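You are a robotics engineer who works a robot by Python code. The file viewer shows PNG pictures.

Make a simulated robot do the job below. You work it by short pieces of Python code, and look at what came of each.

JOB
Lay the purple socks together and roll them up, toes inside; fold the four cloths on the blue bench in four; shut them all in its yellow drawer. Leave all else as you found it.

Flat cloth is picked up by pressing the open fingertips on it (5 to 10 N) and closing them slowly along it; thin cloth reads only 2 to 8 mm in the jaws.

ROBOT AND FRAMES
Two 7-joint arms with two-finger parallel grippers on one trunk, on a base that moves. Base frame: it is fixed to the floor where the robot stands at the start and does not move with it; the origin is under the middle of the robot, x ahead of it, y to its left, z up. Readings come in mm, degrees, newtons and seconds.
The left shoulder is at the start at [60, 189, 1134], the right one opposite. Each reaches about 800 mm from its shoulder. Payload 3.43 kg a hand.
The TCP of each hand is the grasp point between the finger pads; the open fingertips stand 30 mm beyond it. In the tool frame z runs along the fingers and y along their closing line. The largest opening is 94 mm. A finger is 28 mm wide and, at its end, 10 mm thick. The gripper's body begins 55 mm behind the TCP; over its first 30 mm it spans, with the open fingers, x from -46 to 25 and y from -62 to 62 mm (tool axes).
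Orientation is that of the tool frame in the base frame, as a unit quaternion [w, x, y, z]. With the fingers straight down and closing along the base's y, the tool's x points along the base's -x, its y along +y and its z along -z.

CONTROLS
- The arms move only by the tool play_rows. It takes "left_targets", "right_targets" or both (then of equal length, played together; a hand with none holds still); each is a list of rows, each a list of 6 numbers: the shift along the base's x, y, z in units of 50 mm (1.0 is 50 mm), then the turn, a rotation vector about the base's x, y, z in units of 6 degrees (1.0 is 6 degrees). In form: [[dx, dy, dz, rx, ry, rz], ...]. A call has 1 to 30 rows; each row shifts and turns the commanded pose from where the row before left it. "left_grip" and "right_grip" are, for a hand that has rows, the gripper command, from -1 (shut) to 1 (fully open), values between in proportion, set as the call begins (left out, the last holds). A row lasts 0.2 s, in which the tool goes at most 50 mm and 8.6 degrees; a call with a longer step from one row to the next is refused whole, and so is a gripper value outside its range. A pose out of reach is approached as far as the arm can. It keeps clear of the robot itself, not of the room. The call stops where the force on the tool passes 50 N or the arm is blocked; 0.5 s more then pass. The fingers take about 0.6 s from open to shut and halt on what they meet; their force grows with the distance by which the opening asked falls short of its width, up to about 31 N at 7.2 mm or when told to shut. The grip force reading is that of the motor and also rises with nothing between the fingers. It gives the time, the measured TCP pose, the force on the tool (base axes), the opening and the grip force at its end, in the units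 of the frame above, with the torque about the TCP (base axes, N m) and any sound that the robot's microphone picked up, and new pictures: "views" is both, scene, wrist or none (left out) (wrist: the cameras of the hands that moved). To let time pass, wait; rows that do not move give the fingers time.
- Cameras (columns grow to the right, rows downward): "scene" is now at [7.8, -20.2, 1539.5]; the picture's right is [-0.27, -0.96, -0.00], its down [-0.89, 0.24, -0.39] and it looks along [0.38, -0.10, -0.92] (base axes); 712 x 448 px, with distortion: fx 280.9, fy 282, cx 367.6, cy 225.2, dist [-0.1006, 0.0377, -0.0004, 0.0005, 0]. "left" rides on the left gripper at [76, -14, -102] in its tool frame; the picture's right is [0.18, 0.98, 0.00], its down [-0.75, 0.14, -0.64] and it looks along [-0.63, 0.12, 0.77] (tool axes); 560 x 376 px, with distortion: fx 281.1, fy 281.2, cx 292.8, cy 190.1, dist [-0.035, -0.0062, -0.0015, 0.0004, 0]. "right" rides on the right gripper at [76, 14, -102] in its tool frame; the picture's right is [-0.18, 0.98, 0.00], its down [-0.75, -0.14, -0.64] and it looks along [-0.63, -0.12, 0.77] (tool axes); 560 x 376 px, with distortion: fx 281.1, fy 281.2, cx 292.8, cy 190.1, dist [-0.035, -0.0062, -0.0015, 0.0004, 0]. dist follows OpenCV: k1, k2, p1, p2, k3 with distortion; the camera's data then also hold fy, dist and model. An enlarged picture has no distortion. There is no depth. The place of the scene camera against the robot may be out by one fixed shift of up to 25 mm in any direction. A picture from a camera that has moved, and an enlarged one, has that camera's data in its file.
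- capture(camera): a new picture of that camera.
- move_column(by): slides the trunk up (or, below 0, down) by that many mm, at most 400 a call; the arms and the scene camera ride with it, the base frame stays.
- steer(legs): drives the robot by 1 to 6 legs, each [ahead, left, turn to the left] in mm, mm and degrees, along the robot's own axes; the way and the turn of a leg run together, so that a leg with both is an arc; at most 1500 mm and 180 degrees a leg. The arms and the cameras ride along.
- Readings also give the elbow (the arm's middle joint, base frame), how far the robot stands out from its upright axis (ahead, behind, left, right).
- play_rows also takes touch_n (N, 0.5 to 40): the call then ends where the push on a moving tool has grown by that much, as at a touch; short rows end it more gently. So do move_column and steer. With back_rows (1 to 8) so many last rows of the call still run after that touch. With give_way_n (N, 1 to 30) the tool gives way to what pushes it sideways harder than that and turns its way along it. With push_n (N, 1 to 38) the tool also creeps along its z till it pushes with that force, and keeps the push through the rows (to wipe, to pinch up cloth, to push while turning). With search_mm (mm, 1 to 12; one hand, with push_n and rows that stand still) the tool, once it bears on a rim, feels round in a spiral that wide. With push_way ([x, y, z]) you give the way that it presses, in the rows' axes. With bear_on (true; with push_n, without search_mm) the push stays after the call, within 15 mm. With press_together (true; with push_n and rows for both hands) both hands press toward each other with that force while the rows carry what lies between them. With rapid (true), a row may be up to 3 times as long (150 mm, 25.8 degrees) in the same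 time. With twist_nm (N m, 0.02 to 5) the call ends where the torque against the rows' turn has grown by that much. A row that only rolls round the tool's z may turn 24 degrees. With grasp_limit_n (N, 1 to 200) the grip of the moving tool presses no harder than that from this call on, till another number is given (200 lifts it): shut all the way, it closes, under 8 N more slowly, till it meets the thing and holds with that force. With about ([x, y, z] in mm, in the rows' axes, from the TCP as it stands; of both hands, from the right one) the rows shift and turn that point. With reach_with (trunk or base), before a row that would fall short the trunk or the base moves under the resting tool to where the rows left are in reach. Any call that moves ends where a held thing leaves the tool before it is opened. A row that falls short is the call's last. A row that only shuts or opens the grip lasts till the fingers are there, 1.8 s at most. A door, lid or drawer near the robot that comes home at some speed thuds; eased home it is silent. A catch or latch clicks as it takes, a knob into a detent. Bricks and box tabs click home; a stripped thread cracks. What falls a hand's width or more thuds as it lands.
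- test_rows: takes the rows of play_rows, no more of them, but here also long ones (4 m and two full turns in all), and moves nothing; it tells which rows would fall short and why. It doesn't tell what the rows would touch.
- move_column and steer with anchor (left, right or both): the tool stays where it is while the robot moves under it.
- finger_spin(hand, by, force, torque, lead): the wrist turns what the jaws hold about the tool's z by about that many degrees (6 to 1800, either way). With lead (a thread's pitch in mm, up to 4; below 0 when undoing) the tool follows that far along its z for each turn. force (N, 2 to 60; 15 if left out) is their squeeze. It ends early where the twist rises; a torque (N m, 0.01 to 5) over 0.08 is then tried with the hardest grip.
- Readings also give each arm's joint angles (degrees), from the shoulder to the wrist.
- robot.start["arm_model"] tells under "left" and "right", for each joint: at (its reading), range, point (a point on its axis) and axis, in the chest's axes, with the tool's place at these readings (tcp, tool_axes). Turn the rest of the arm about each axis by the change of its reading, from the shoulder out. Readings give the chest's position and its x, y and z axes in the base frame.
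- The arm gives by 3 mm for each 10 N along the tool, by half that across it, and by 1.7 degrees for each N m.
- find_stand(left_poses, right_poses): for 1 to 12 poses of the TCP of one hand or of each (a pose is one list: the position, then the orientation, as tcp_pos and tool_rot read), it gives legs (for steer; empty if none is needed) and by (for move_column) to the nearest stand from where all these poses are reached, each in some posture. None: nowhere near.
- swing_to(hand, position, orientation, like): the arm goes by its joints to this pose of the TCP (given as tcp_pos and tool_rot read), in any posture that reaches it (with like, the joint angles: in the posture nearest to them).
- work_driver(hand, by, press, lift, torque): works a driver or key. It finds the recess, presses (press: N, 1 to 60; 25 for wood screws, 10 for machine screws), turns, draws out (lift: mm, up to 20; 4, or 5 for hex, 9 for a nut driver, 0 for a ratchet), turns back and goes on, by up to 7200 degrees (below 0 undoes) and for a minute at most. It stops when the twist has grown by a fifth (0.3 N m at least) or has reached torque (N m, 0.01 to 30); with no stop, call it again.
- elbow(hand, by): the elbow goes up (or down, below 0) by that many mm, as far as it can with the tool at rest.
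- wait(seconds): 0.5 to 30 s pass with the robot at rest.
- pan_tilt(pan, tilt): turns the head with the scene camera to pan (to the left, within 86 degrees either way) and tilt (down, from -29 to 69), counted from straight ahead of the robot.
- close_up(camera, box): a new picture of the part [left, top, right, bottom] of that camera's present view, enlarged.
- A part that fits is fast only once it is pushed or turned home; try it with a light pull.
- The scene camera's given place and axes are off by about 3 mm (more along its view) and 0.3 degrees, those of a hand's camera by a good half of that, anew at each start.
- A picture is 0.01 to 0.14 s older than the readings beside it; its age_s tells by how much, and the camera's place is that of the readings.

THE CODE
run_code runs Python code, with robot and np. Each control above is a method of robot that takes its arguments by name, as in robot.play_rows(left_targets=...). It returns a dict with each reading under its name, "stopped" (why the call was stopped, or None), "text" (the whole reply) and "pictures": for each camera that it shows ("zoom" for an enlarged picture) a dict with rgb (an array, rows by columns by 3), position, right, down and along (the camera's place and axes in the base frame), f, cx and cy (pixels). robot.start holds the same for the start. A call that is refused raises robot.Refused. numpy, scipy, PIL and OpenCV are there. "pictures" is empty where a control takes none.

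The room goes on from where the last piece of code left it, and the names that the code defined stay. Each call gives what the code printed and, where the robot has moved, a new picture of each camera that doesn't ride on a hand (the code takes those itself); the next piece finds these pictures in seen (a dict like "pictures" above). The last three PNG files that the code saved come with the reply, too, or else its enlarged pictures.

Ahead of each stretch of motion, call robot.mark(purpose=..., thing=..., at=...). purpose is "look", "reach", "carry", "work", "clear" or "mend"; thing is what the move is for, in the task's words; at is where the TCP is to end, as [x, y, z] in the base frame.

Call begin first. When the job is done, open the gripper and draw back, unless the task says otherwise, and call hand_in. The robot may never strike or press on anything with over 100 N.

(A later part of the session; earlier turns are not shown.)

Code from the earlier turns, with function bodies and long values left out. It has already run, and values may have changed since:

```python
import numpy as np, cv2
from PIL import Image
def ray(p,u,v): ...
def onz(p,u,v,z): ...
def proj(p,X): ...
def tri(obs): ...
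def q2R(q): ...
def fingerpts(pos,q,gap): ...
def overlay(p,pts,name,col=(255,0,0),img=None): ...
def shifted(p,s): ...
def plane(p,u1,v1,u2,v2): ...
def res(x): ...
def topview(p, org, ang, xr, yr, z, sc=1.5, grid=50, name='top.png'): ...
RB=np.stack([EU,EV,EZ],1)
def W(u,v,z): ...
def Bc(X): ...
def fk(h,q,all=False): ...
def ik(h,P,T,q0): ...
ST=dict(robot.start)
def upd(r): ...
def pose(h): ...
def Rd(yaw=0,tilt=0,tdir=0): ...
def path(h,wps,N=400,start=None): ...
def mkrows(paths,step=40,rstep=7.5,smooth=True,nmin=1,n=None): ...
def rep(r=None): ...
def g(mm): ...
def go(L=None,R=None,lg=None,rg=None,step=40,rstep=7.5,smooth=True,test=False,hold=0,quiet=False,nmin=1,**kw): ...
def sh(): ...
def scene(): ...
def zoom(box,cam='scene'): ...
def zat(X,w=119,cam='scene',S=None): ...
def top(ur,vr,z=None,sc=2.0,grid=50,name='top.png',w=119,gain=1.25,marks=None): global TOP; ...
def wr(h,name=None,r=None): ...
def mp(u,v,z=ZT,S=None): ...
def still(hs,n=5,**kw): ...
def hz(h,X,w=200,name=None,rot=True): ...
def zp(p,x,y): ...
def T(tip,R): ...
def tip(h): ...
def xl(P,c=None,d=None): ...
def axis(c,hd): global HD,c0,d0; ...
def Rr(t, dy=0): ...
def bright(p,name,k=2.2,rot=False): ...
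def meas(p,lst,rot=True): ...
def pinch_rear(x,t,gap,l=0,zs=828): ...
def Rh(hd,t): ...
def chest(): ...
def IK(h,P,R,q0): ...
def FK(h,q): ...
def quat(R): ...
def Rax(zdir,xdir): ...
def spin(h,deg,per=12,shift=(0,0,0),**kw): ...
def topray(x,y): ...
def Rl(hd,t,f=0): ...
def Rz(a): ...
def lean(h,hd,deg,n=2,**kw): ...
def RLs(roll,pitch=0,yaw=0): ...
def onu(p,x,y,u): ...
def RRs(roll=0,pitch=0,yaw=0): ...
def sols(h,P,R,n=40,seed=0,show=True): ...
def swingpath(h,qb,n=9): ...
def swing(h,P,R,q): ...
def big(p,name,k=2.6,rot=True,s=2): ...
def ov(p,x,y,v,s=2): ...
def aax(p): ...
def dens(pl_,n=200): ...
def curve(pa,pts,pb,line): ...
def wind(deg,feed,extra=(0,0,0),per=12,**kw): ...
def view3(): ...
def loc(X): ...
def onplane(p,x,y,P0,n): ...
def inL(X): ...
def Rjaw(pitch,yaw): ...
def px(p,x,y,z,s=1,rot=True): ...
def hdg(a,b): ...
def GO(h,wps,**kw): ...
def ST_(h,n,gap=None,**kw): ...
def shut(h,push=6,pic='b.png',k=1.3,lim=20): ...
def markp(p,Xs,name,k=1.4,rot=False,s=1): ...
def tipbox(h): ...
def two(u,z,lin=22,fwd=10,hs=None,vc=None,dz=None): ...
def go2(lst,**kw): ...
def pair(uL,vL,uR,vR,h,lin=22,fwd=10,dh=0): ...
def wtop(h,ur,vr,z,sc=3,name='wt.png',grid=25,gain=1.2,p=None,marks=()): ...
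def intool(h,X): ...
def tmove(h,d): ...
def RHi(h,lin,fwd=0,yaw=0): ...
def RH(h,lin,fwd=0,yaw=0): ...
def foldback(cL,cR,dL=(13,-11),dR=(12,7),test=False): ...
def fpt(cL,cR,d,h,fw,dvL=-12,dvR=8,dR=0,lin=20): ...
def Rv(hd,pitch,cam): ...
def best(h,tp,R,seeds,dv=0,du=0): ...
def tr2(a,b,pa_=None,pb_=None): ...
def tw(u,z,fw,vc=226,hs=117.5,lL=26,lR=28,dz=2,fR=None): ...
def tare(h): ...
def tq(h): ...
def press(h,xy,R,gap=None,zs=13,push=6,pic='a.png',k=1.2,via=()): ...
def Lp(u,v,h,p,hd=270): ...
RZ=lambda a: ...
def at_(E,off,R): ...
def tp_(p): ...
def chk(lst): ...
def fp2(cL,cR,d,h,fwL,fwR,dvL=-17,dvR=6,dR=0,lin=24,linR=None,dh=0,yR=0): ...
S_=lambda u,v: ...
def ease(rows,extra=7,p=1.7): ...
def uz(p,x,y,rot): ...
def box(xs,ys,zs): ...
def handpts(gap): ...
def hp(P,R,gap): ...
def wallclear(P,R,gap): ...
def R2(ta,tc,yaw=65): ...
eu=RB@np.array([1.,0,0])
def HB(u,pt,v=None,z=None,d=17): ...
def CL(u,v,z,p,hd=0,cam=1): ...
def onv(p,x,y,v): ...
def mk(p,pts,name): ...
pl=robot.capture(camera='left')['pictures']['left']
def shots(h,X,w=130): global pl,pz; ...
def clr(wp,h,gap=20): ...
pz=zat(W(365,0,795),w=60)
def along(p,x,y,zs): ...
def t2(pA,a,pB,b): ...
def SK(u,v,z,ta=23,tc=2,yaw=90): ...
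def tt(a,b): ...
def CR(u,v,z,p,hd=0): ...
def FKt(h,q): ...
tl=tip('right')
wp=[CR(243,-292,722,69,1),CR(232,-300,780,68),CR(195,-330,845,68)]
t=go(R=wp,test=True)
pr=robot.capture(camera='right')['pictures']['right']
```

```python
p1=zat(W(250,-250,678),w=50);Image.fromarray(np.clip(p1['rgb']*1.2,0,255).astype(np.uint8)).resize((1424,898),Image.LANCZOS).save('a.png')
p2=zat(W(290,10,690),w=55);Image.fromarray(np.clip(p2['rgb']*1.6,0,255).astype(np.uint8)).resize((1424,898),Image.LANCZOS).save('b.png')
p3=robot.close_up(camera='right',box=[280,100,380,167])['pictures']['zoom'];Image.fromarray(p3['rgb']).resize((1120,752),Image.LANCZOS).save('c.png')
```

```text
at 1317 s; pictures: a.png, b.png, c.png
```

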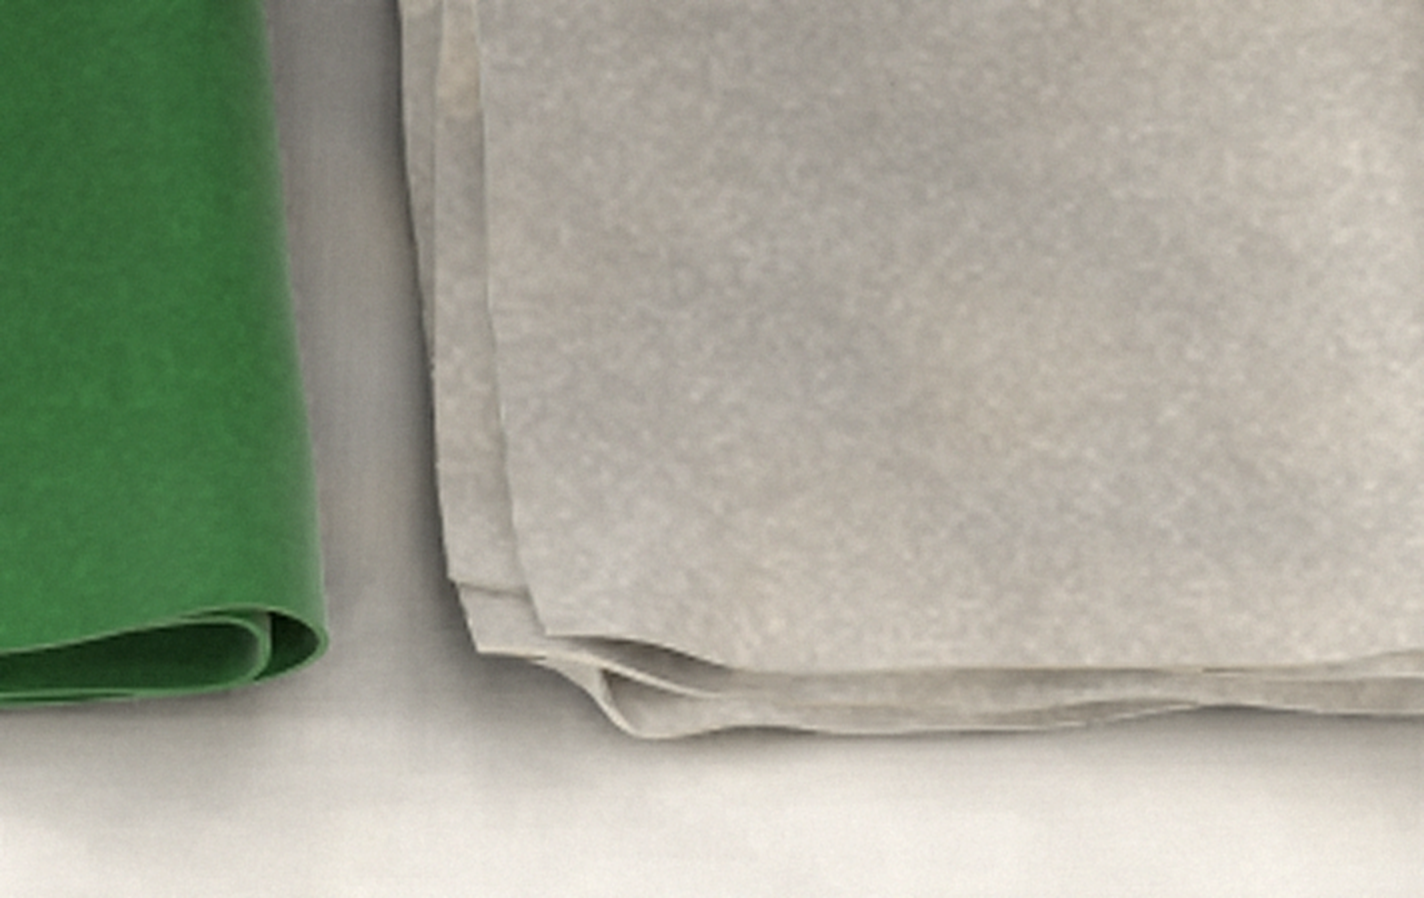

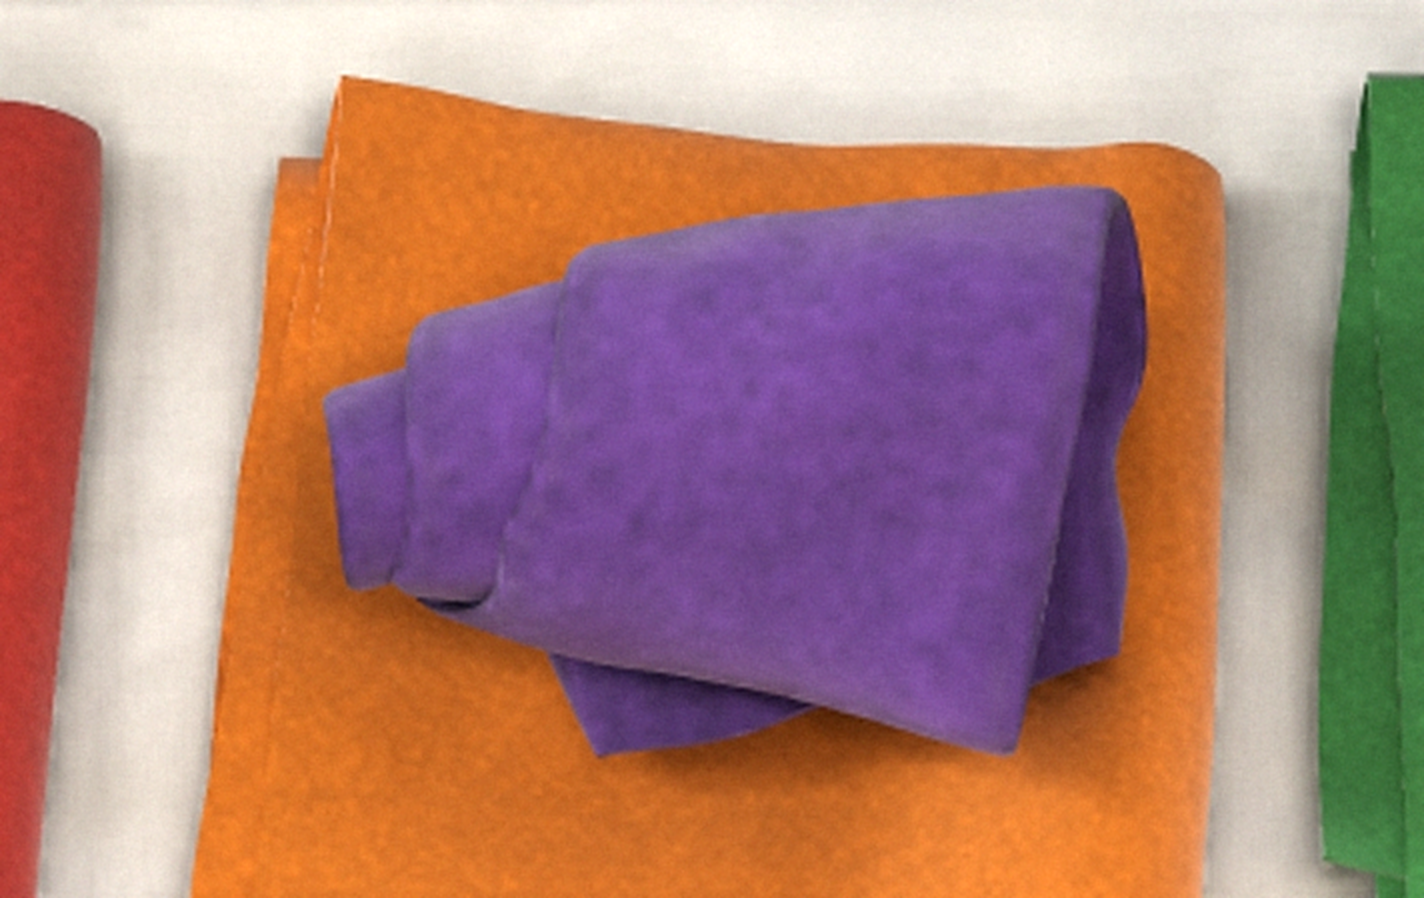

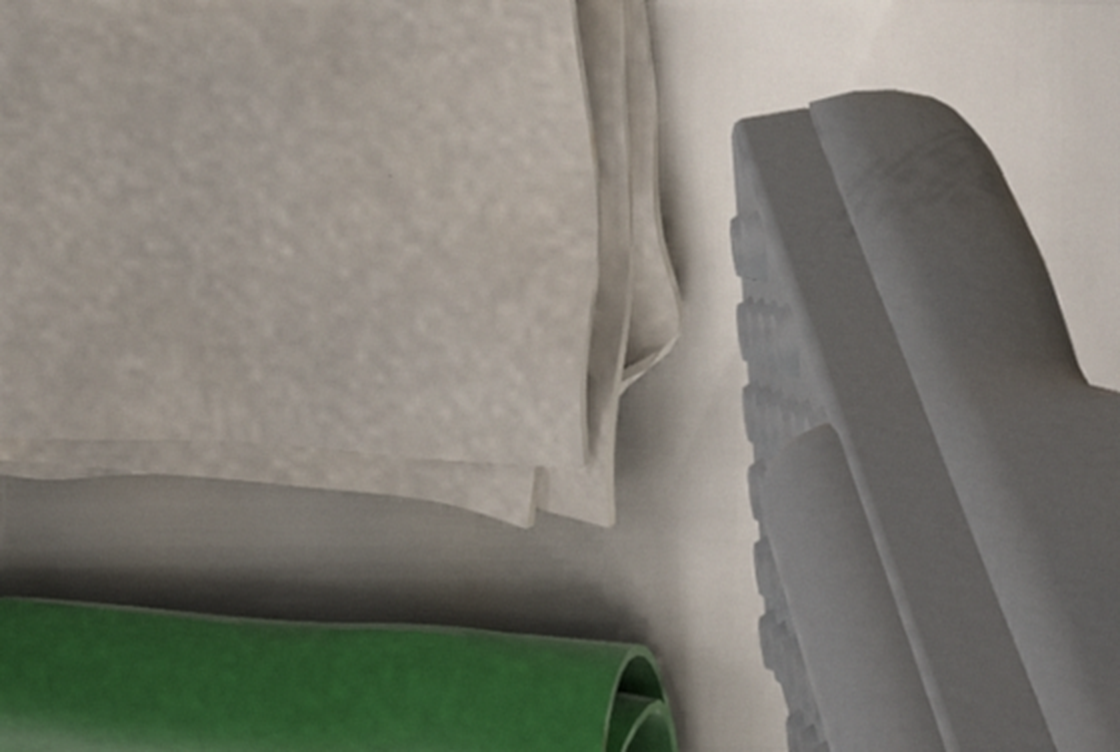

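```python
ph=zat(W(100,-62,718),w=110);Image.fromarray(ph['rgb']).resize((1424,898),Image.LANCZOS).save('z.png')
print(proj(ph,W(86,-62,712))*2,proj(ph,W(123,7,712))*2,proj(ph,W(123,-136,712))*2)
wa=[CL(112,70,828,75),CL(82,-40,785,81),HB(86,81,v=-52,z=760),HB(86,81,v=-52,z=715)]
wb=[HB(u,pt,v=-52,z=714) for u,pt in ((110,77),(150,63),(190,51),(250,43),(340,40))]
t=go(L=wa+wb,test=True,step=20,rstep=5)
for p in wa:
    H=hp(p[0],p[1],28);m=H[:,2]<785;print(H[m][:,0].max().round() if m.any() else None)
```

```text
[[716.39030228 510.34052965]] [[423.7045396  357.20368985]] [[1026.18345245  355.89250478]]
32 every row is in reach
None
58.0
118.0
118.0
at 1317 s; pictures: scene, z.png
```

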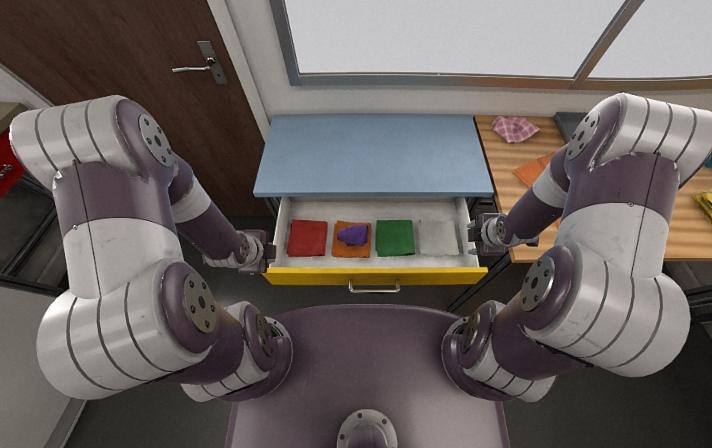

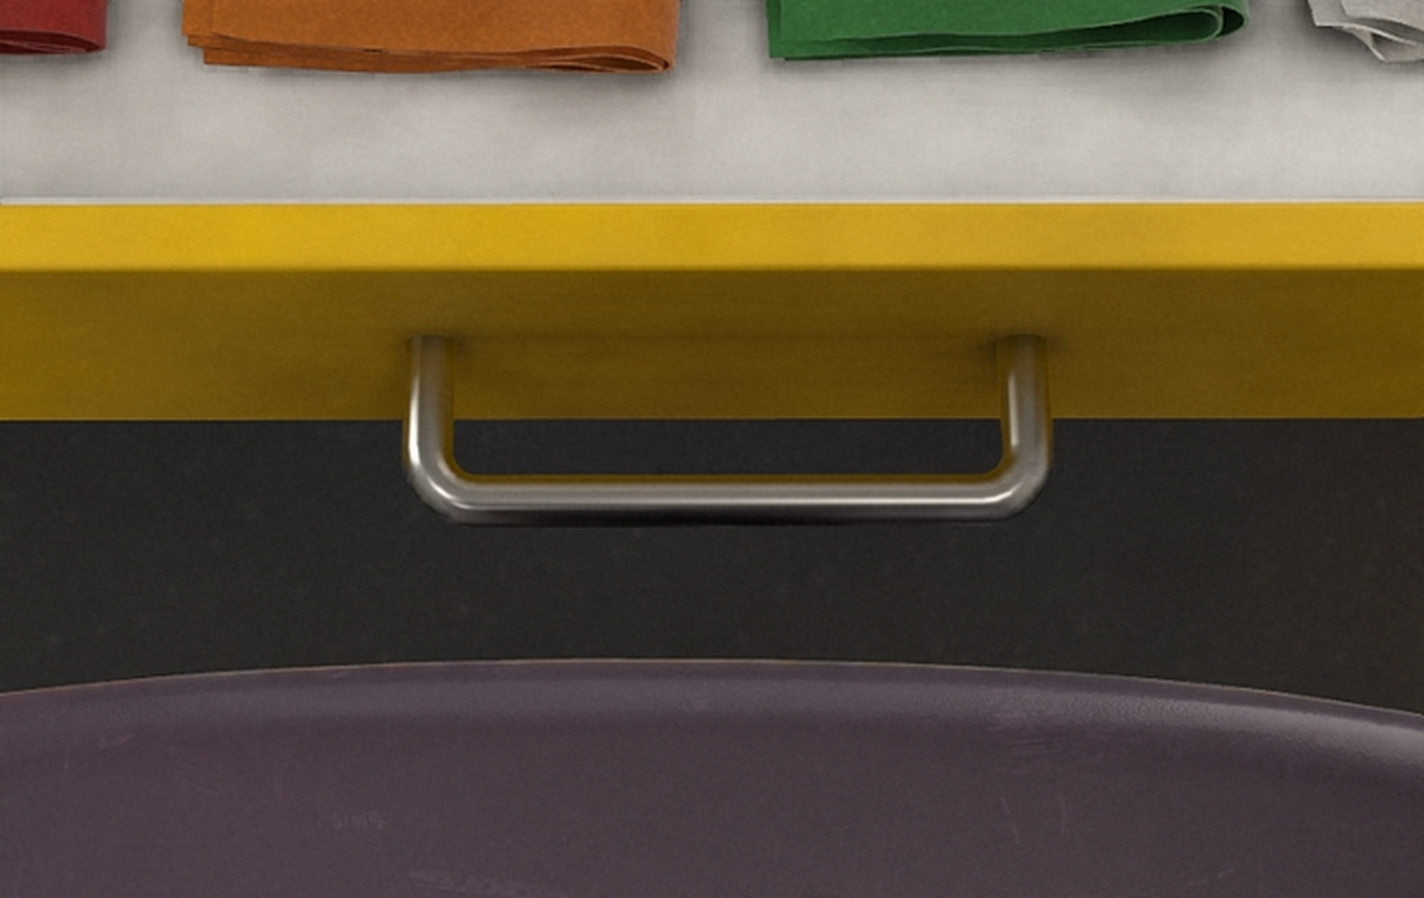

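```python
wa=[CL(112,70,828,75),CL(82,-40,785,81),HB(86,81,v=-52,z=760),HB(87,81,v=-52,z=715)]
robot.mark(purpose='reach',thing='yellow drawer handle',at=wa[-1][0].tolist())
r=go(L=wa[:3],lg=26,step=34,quiet=True)
pl=robot.capture(camera='left')['pictures']['left']; mk(pl,[((87,v,714),(255,0,0)) for v in (-10,-30,-52,-80)],'l.png')
print(tip('left'),ST['left_finger_gap'])
```

```text
[ 88.67836336 -51.96447447 742.97803462] 26.2
at 1319 s; pictures: scene, l.png
```

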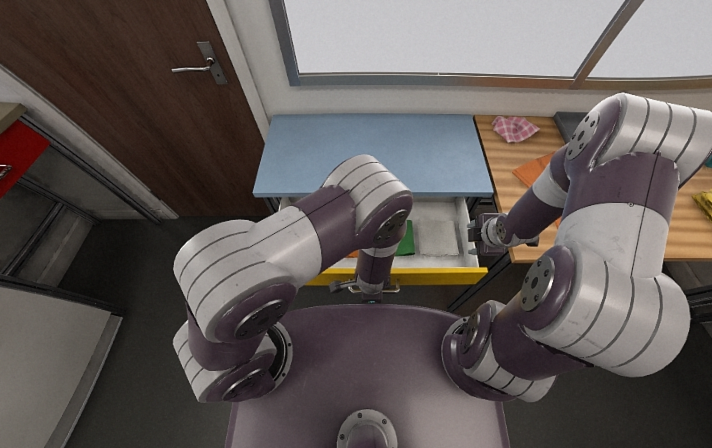

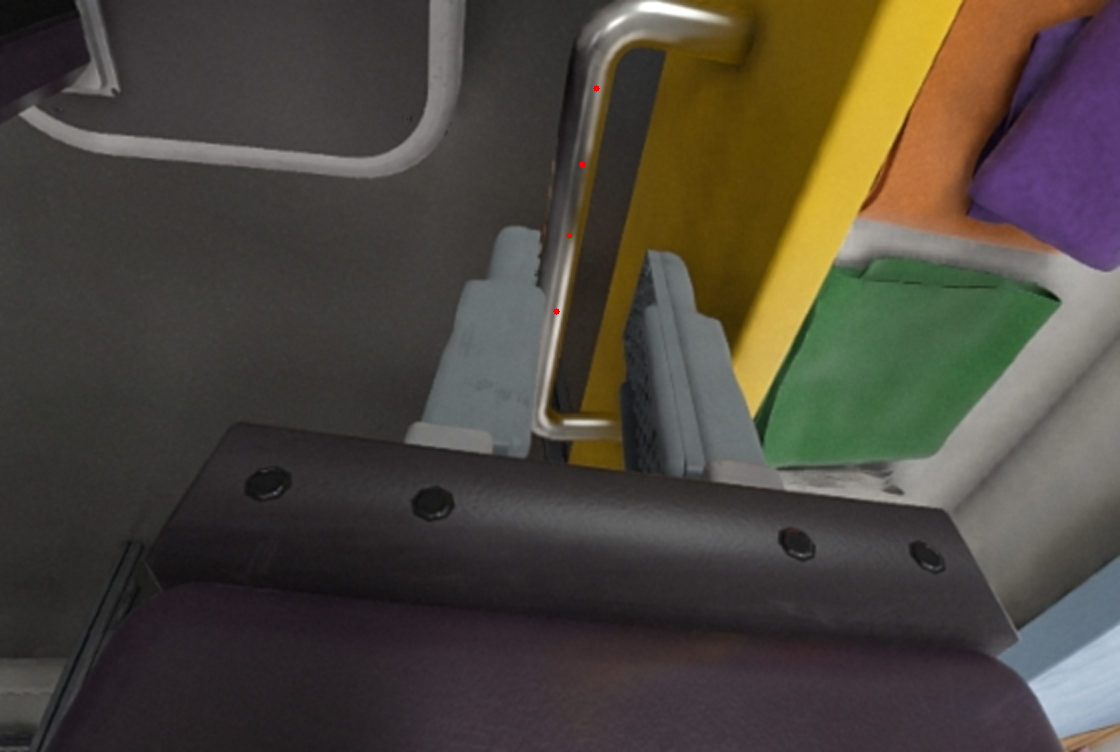

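```python
r=go(L=[HB(86,81,v=-52,z=715)],step=18,quiet=True)
r=ST_('left',3,gap=0,grasp_limit_n=26,quiet=True);print(ST['left_finger_gap'],Bc(ST['left_contact_force']))
if 9<ST['left_finger_gap']<14:
    robot.mark(purpose='work',thing='yellow drawer',at=HB(361,40,v=-52,z=714)[0].tolist())
    wb=[HB(u,pt,v=-52,z=714.5) for u,pt in ((110,77),(150,63),(190,51),(250,43),(338,40))]
    rows=mkrows({'left':path('left',wb)},step=15,rstep=4.5,smooth=False)['left']
    P=np.r_[np.zeros((1,6)),np.cumsum(rows,0)];N=len(rows)
    wgt=np.r_[.25,.5,.75,np.ones(N-2),.8,.55,.35];s=np.r_[0,np.cumsum(wgt)]/wgt.sum()*N
    rows=np.diff(np.stack([np.interp(s,np.arange(N+1),P[:,i]) for i in range(6)],1),axis=0)
    t=robot.test_rows(left_targets=rows.tolist());print(len(rows),t['text'])
    if 'every row' in t['text']:
        r=upd(robot.play_rows(left_targets=rows.tolist()));rep(r)
        if not r['stopped']:
            r=upd(robot.play_rows(left_targets=[np.r_[eu*3/50,0,0,0].tolist()]*12,touch_n=14));rep(r)
shots('left',(370,-62,740),200)
```

```text
11.8 [1.51311989 3.35118907 2.4       ]
22 every row is in reach
left: uvz [326.9 -53.2 721.7] z[ 0.76  0.01 -0.64] y[0.64 0.   0.76] F [-2.3 -2.2  0.6] gap 11.8 gf 24.7 q [-36, 62, 48, 63, 40, -44, -96]
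right: uvz [ 184.2 -331.4  878.8] z[ 0.37 -0.   -0.93] y[-0.93  0.   -0.37] F [ 0.2  1.1 -0.4] gap 59.5 gf 0.0 q [25, 8, 52, 113, -33, -16, -81]
t 1326.0 stopped None
["left joints allow a turn about the tool's z of: [80.0, -290.0]"]
left: uvz [349.4 -53.3 721.7] z[ 0.76  0.   -0.65] y[0.65 0.01 0.76] F [-5.  -1.7  0.2] gap 11.8 gf 24.6 q [-33, 64, 45, 61, 40, -41, -99]
right: uvz [ 184.  -331.1  879. ] z[ 0.37 -0.   -0.93] y[-0.93  0.   -0.37] F [ 0.1  0.6 -0.4] gap 59.5 gf 0.0 q [25, 8, 53, 113, -33, -16, -81]
t 1329.0 stopped stopped in row 11 (left hand): the force on the tool changed by as much as was asked; the commanded pose now lies on the row's line, as far along as the tool got
["left joints allow a turn about the tool's z of: [70.0, -300.0]", 'heard: click', "stopped in row 11 (left hand): the force on the tool changed by as much as was asked; the commanded pose now lies on the row's line, as far along as the tool got"]
at 1329 s; pictures: scene, l.png, z.png
```

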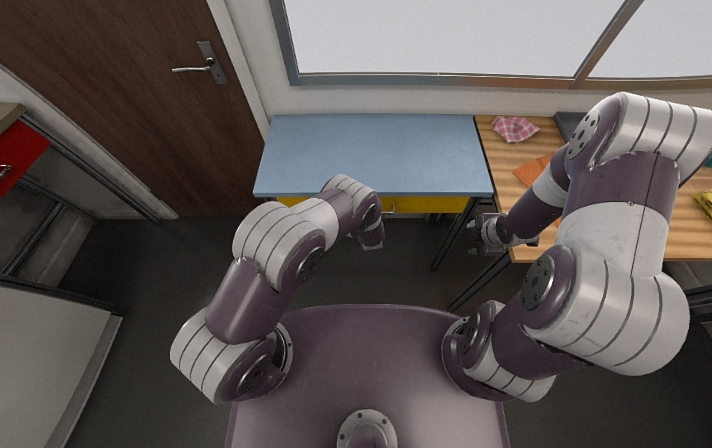

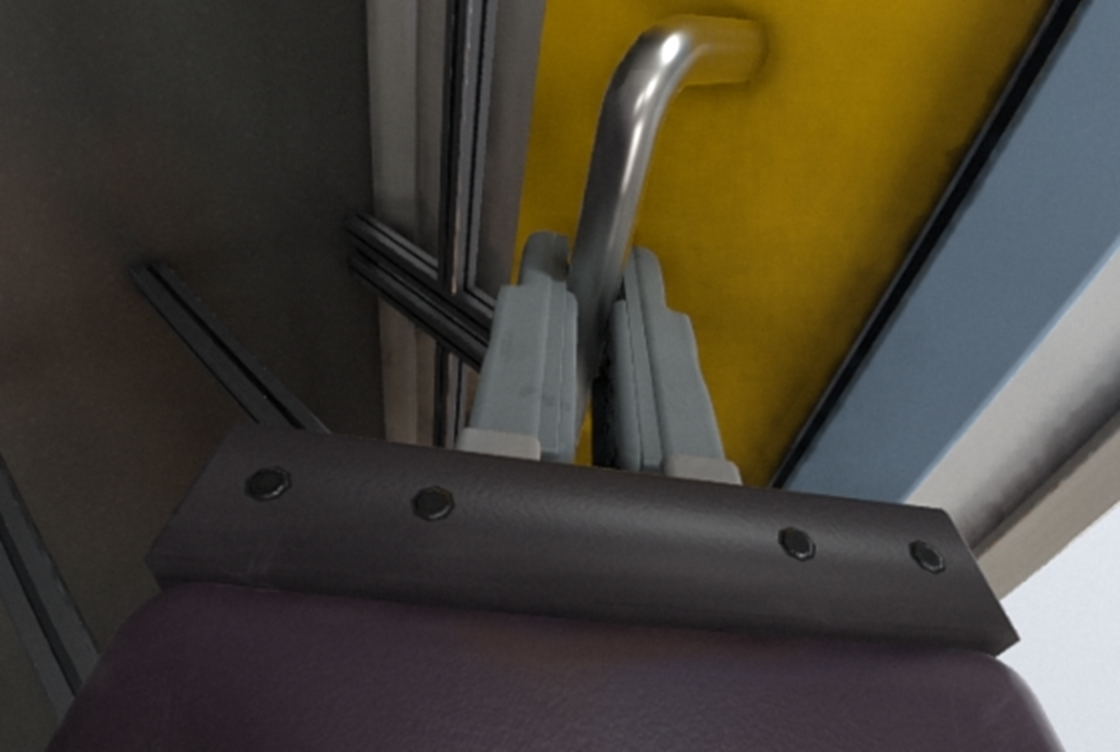

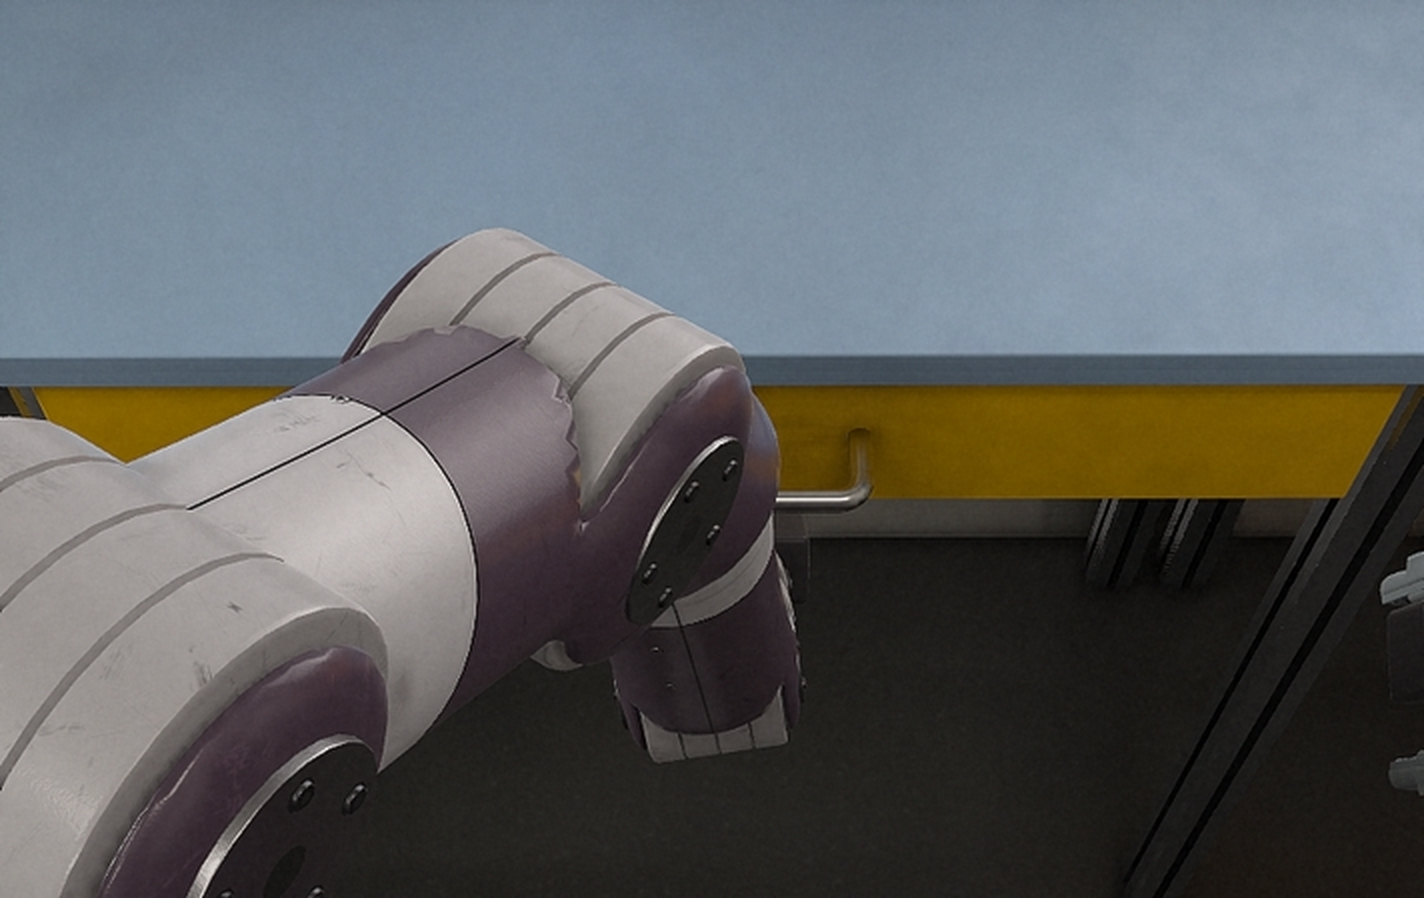

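```python
tl=tip('left');zz=RB.T@pose('left')[1].as_matrix()[:,2]
w1=[CL(*(tl-zz*40),40)]
w2=[CL(300,-10,780,45),CL(235,130,835,55)]
t=go(L=w1+w2,test=True)
robot.mark(purpose='clear',thing='yellow drawer handle',at=w2[-1][0].tolist())
ST_('left',2,gap=28,quiet=True)
go(L=w1,step=20,quiet=True)
if 'every row' in t['text']: r=go(L=w2,lg=80,step=36)
pz=zat(W(360,-62,718),w=130);Image.fromarray(pz['rgb']).save('z.png')
print('bar',Bc(onz(pz,357,229,712)).round(1))
S=scene();Image.fromarray(S['rgb']).resize((1424,896),Image.LANCZOS).save('s.png')
```

```text
8 every row is in reach
left: uvz [217.8 130.2 859.4] z[ 0.58 -0.   -0.81] y[ 0.81 -0.    0.58] F [-0.5  0.5 -0.2] gap 80.4 gf 0.0 q [-5, 12, 60, 112, 4, -40, -89]
right: uvz [ 184.2 -330.3  879.2] z[ 0.37 -0.   -0.93] y[-0.93  0.   -0.37] F [ 0.2  0.5 -0.5] gap 59.5 gf 0.1 q [25, 8, 52, 113, -33, -16, -81]
t 1333.3 stopped None
["left joints allow a turn about the tool's z of: [80.0, -260.0]"]
bar [361.4 -64.7 712. ]
at 1333 s; pictures: scene, z.png, s.png
```

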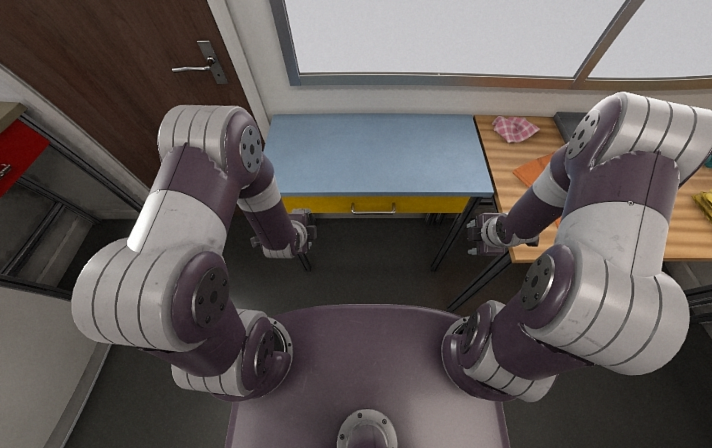

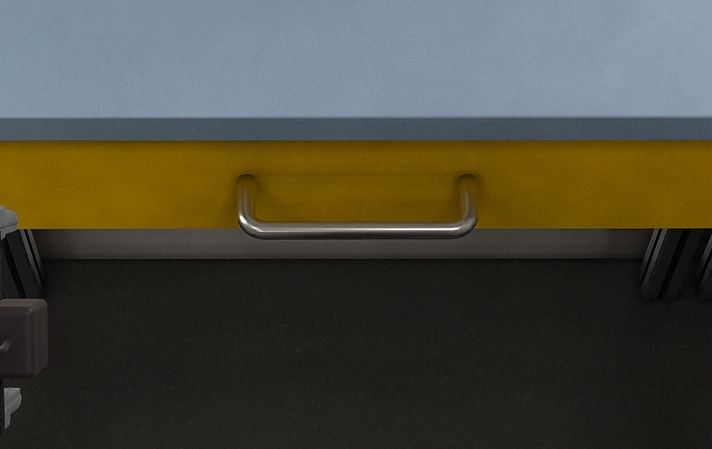

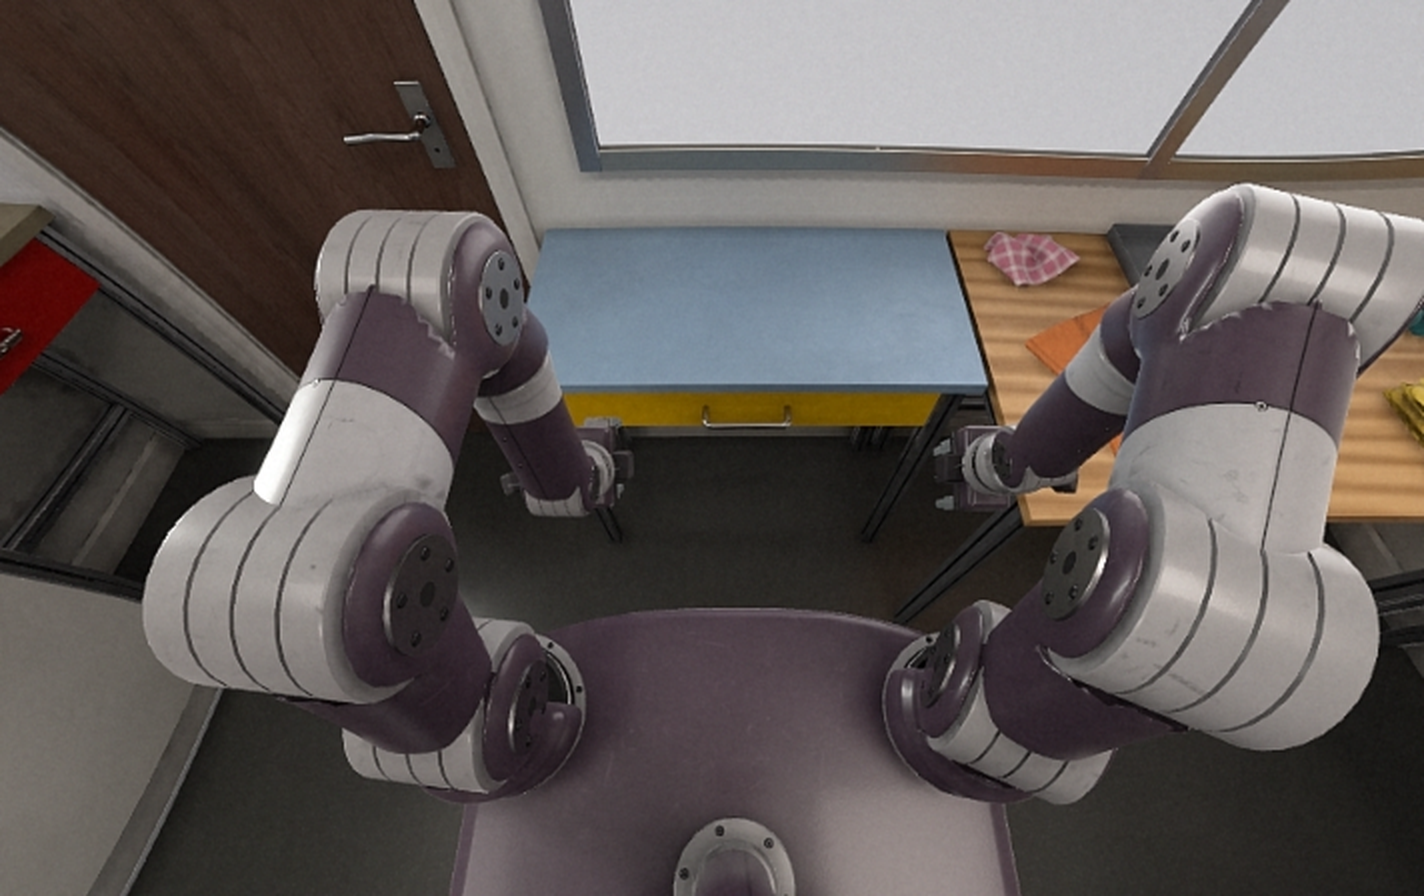

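Request:
hand_in()

```text
Handed in.
```

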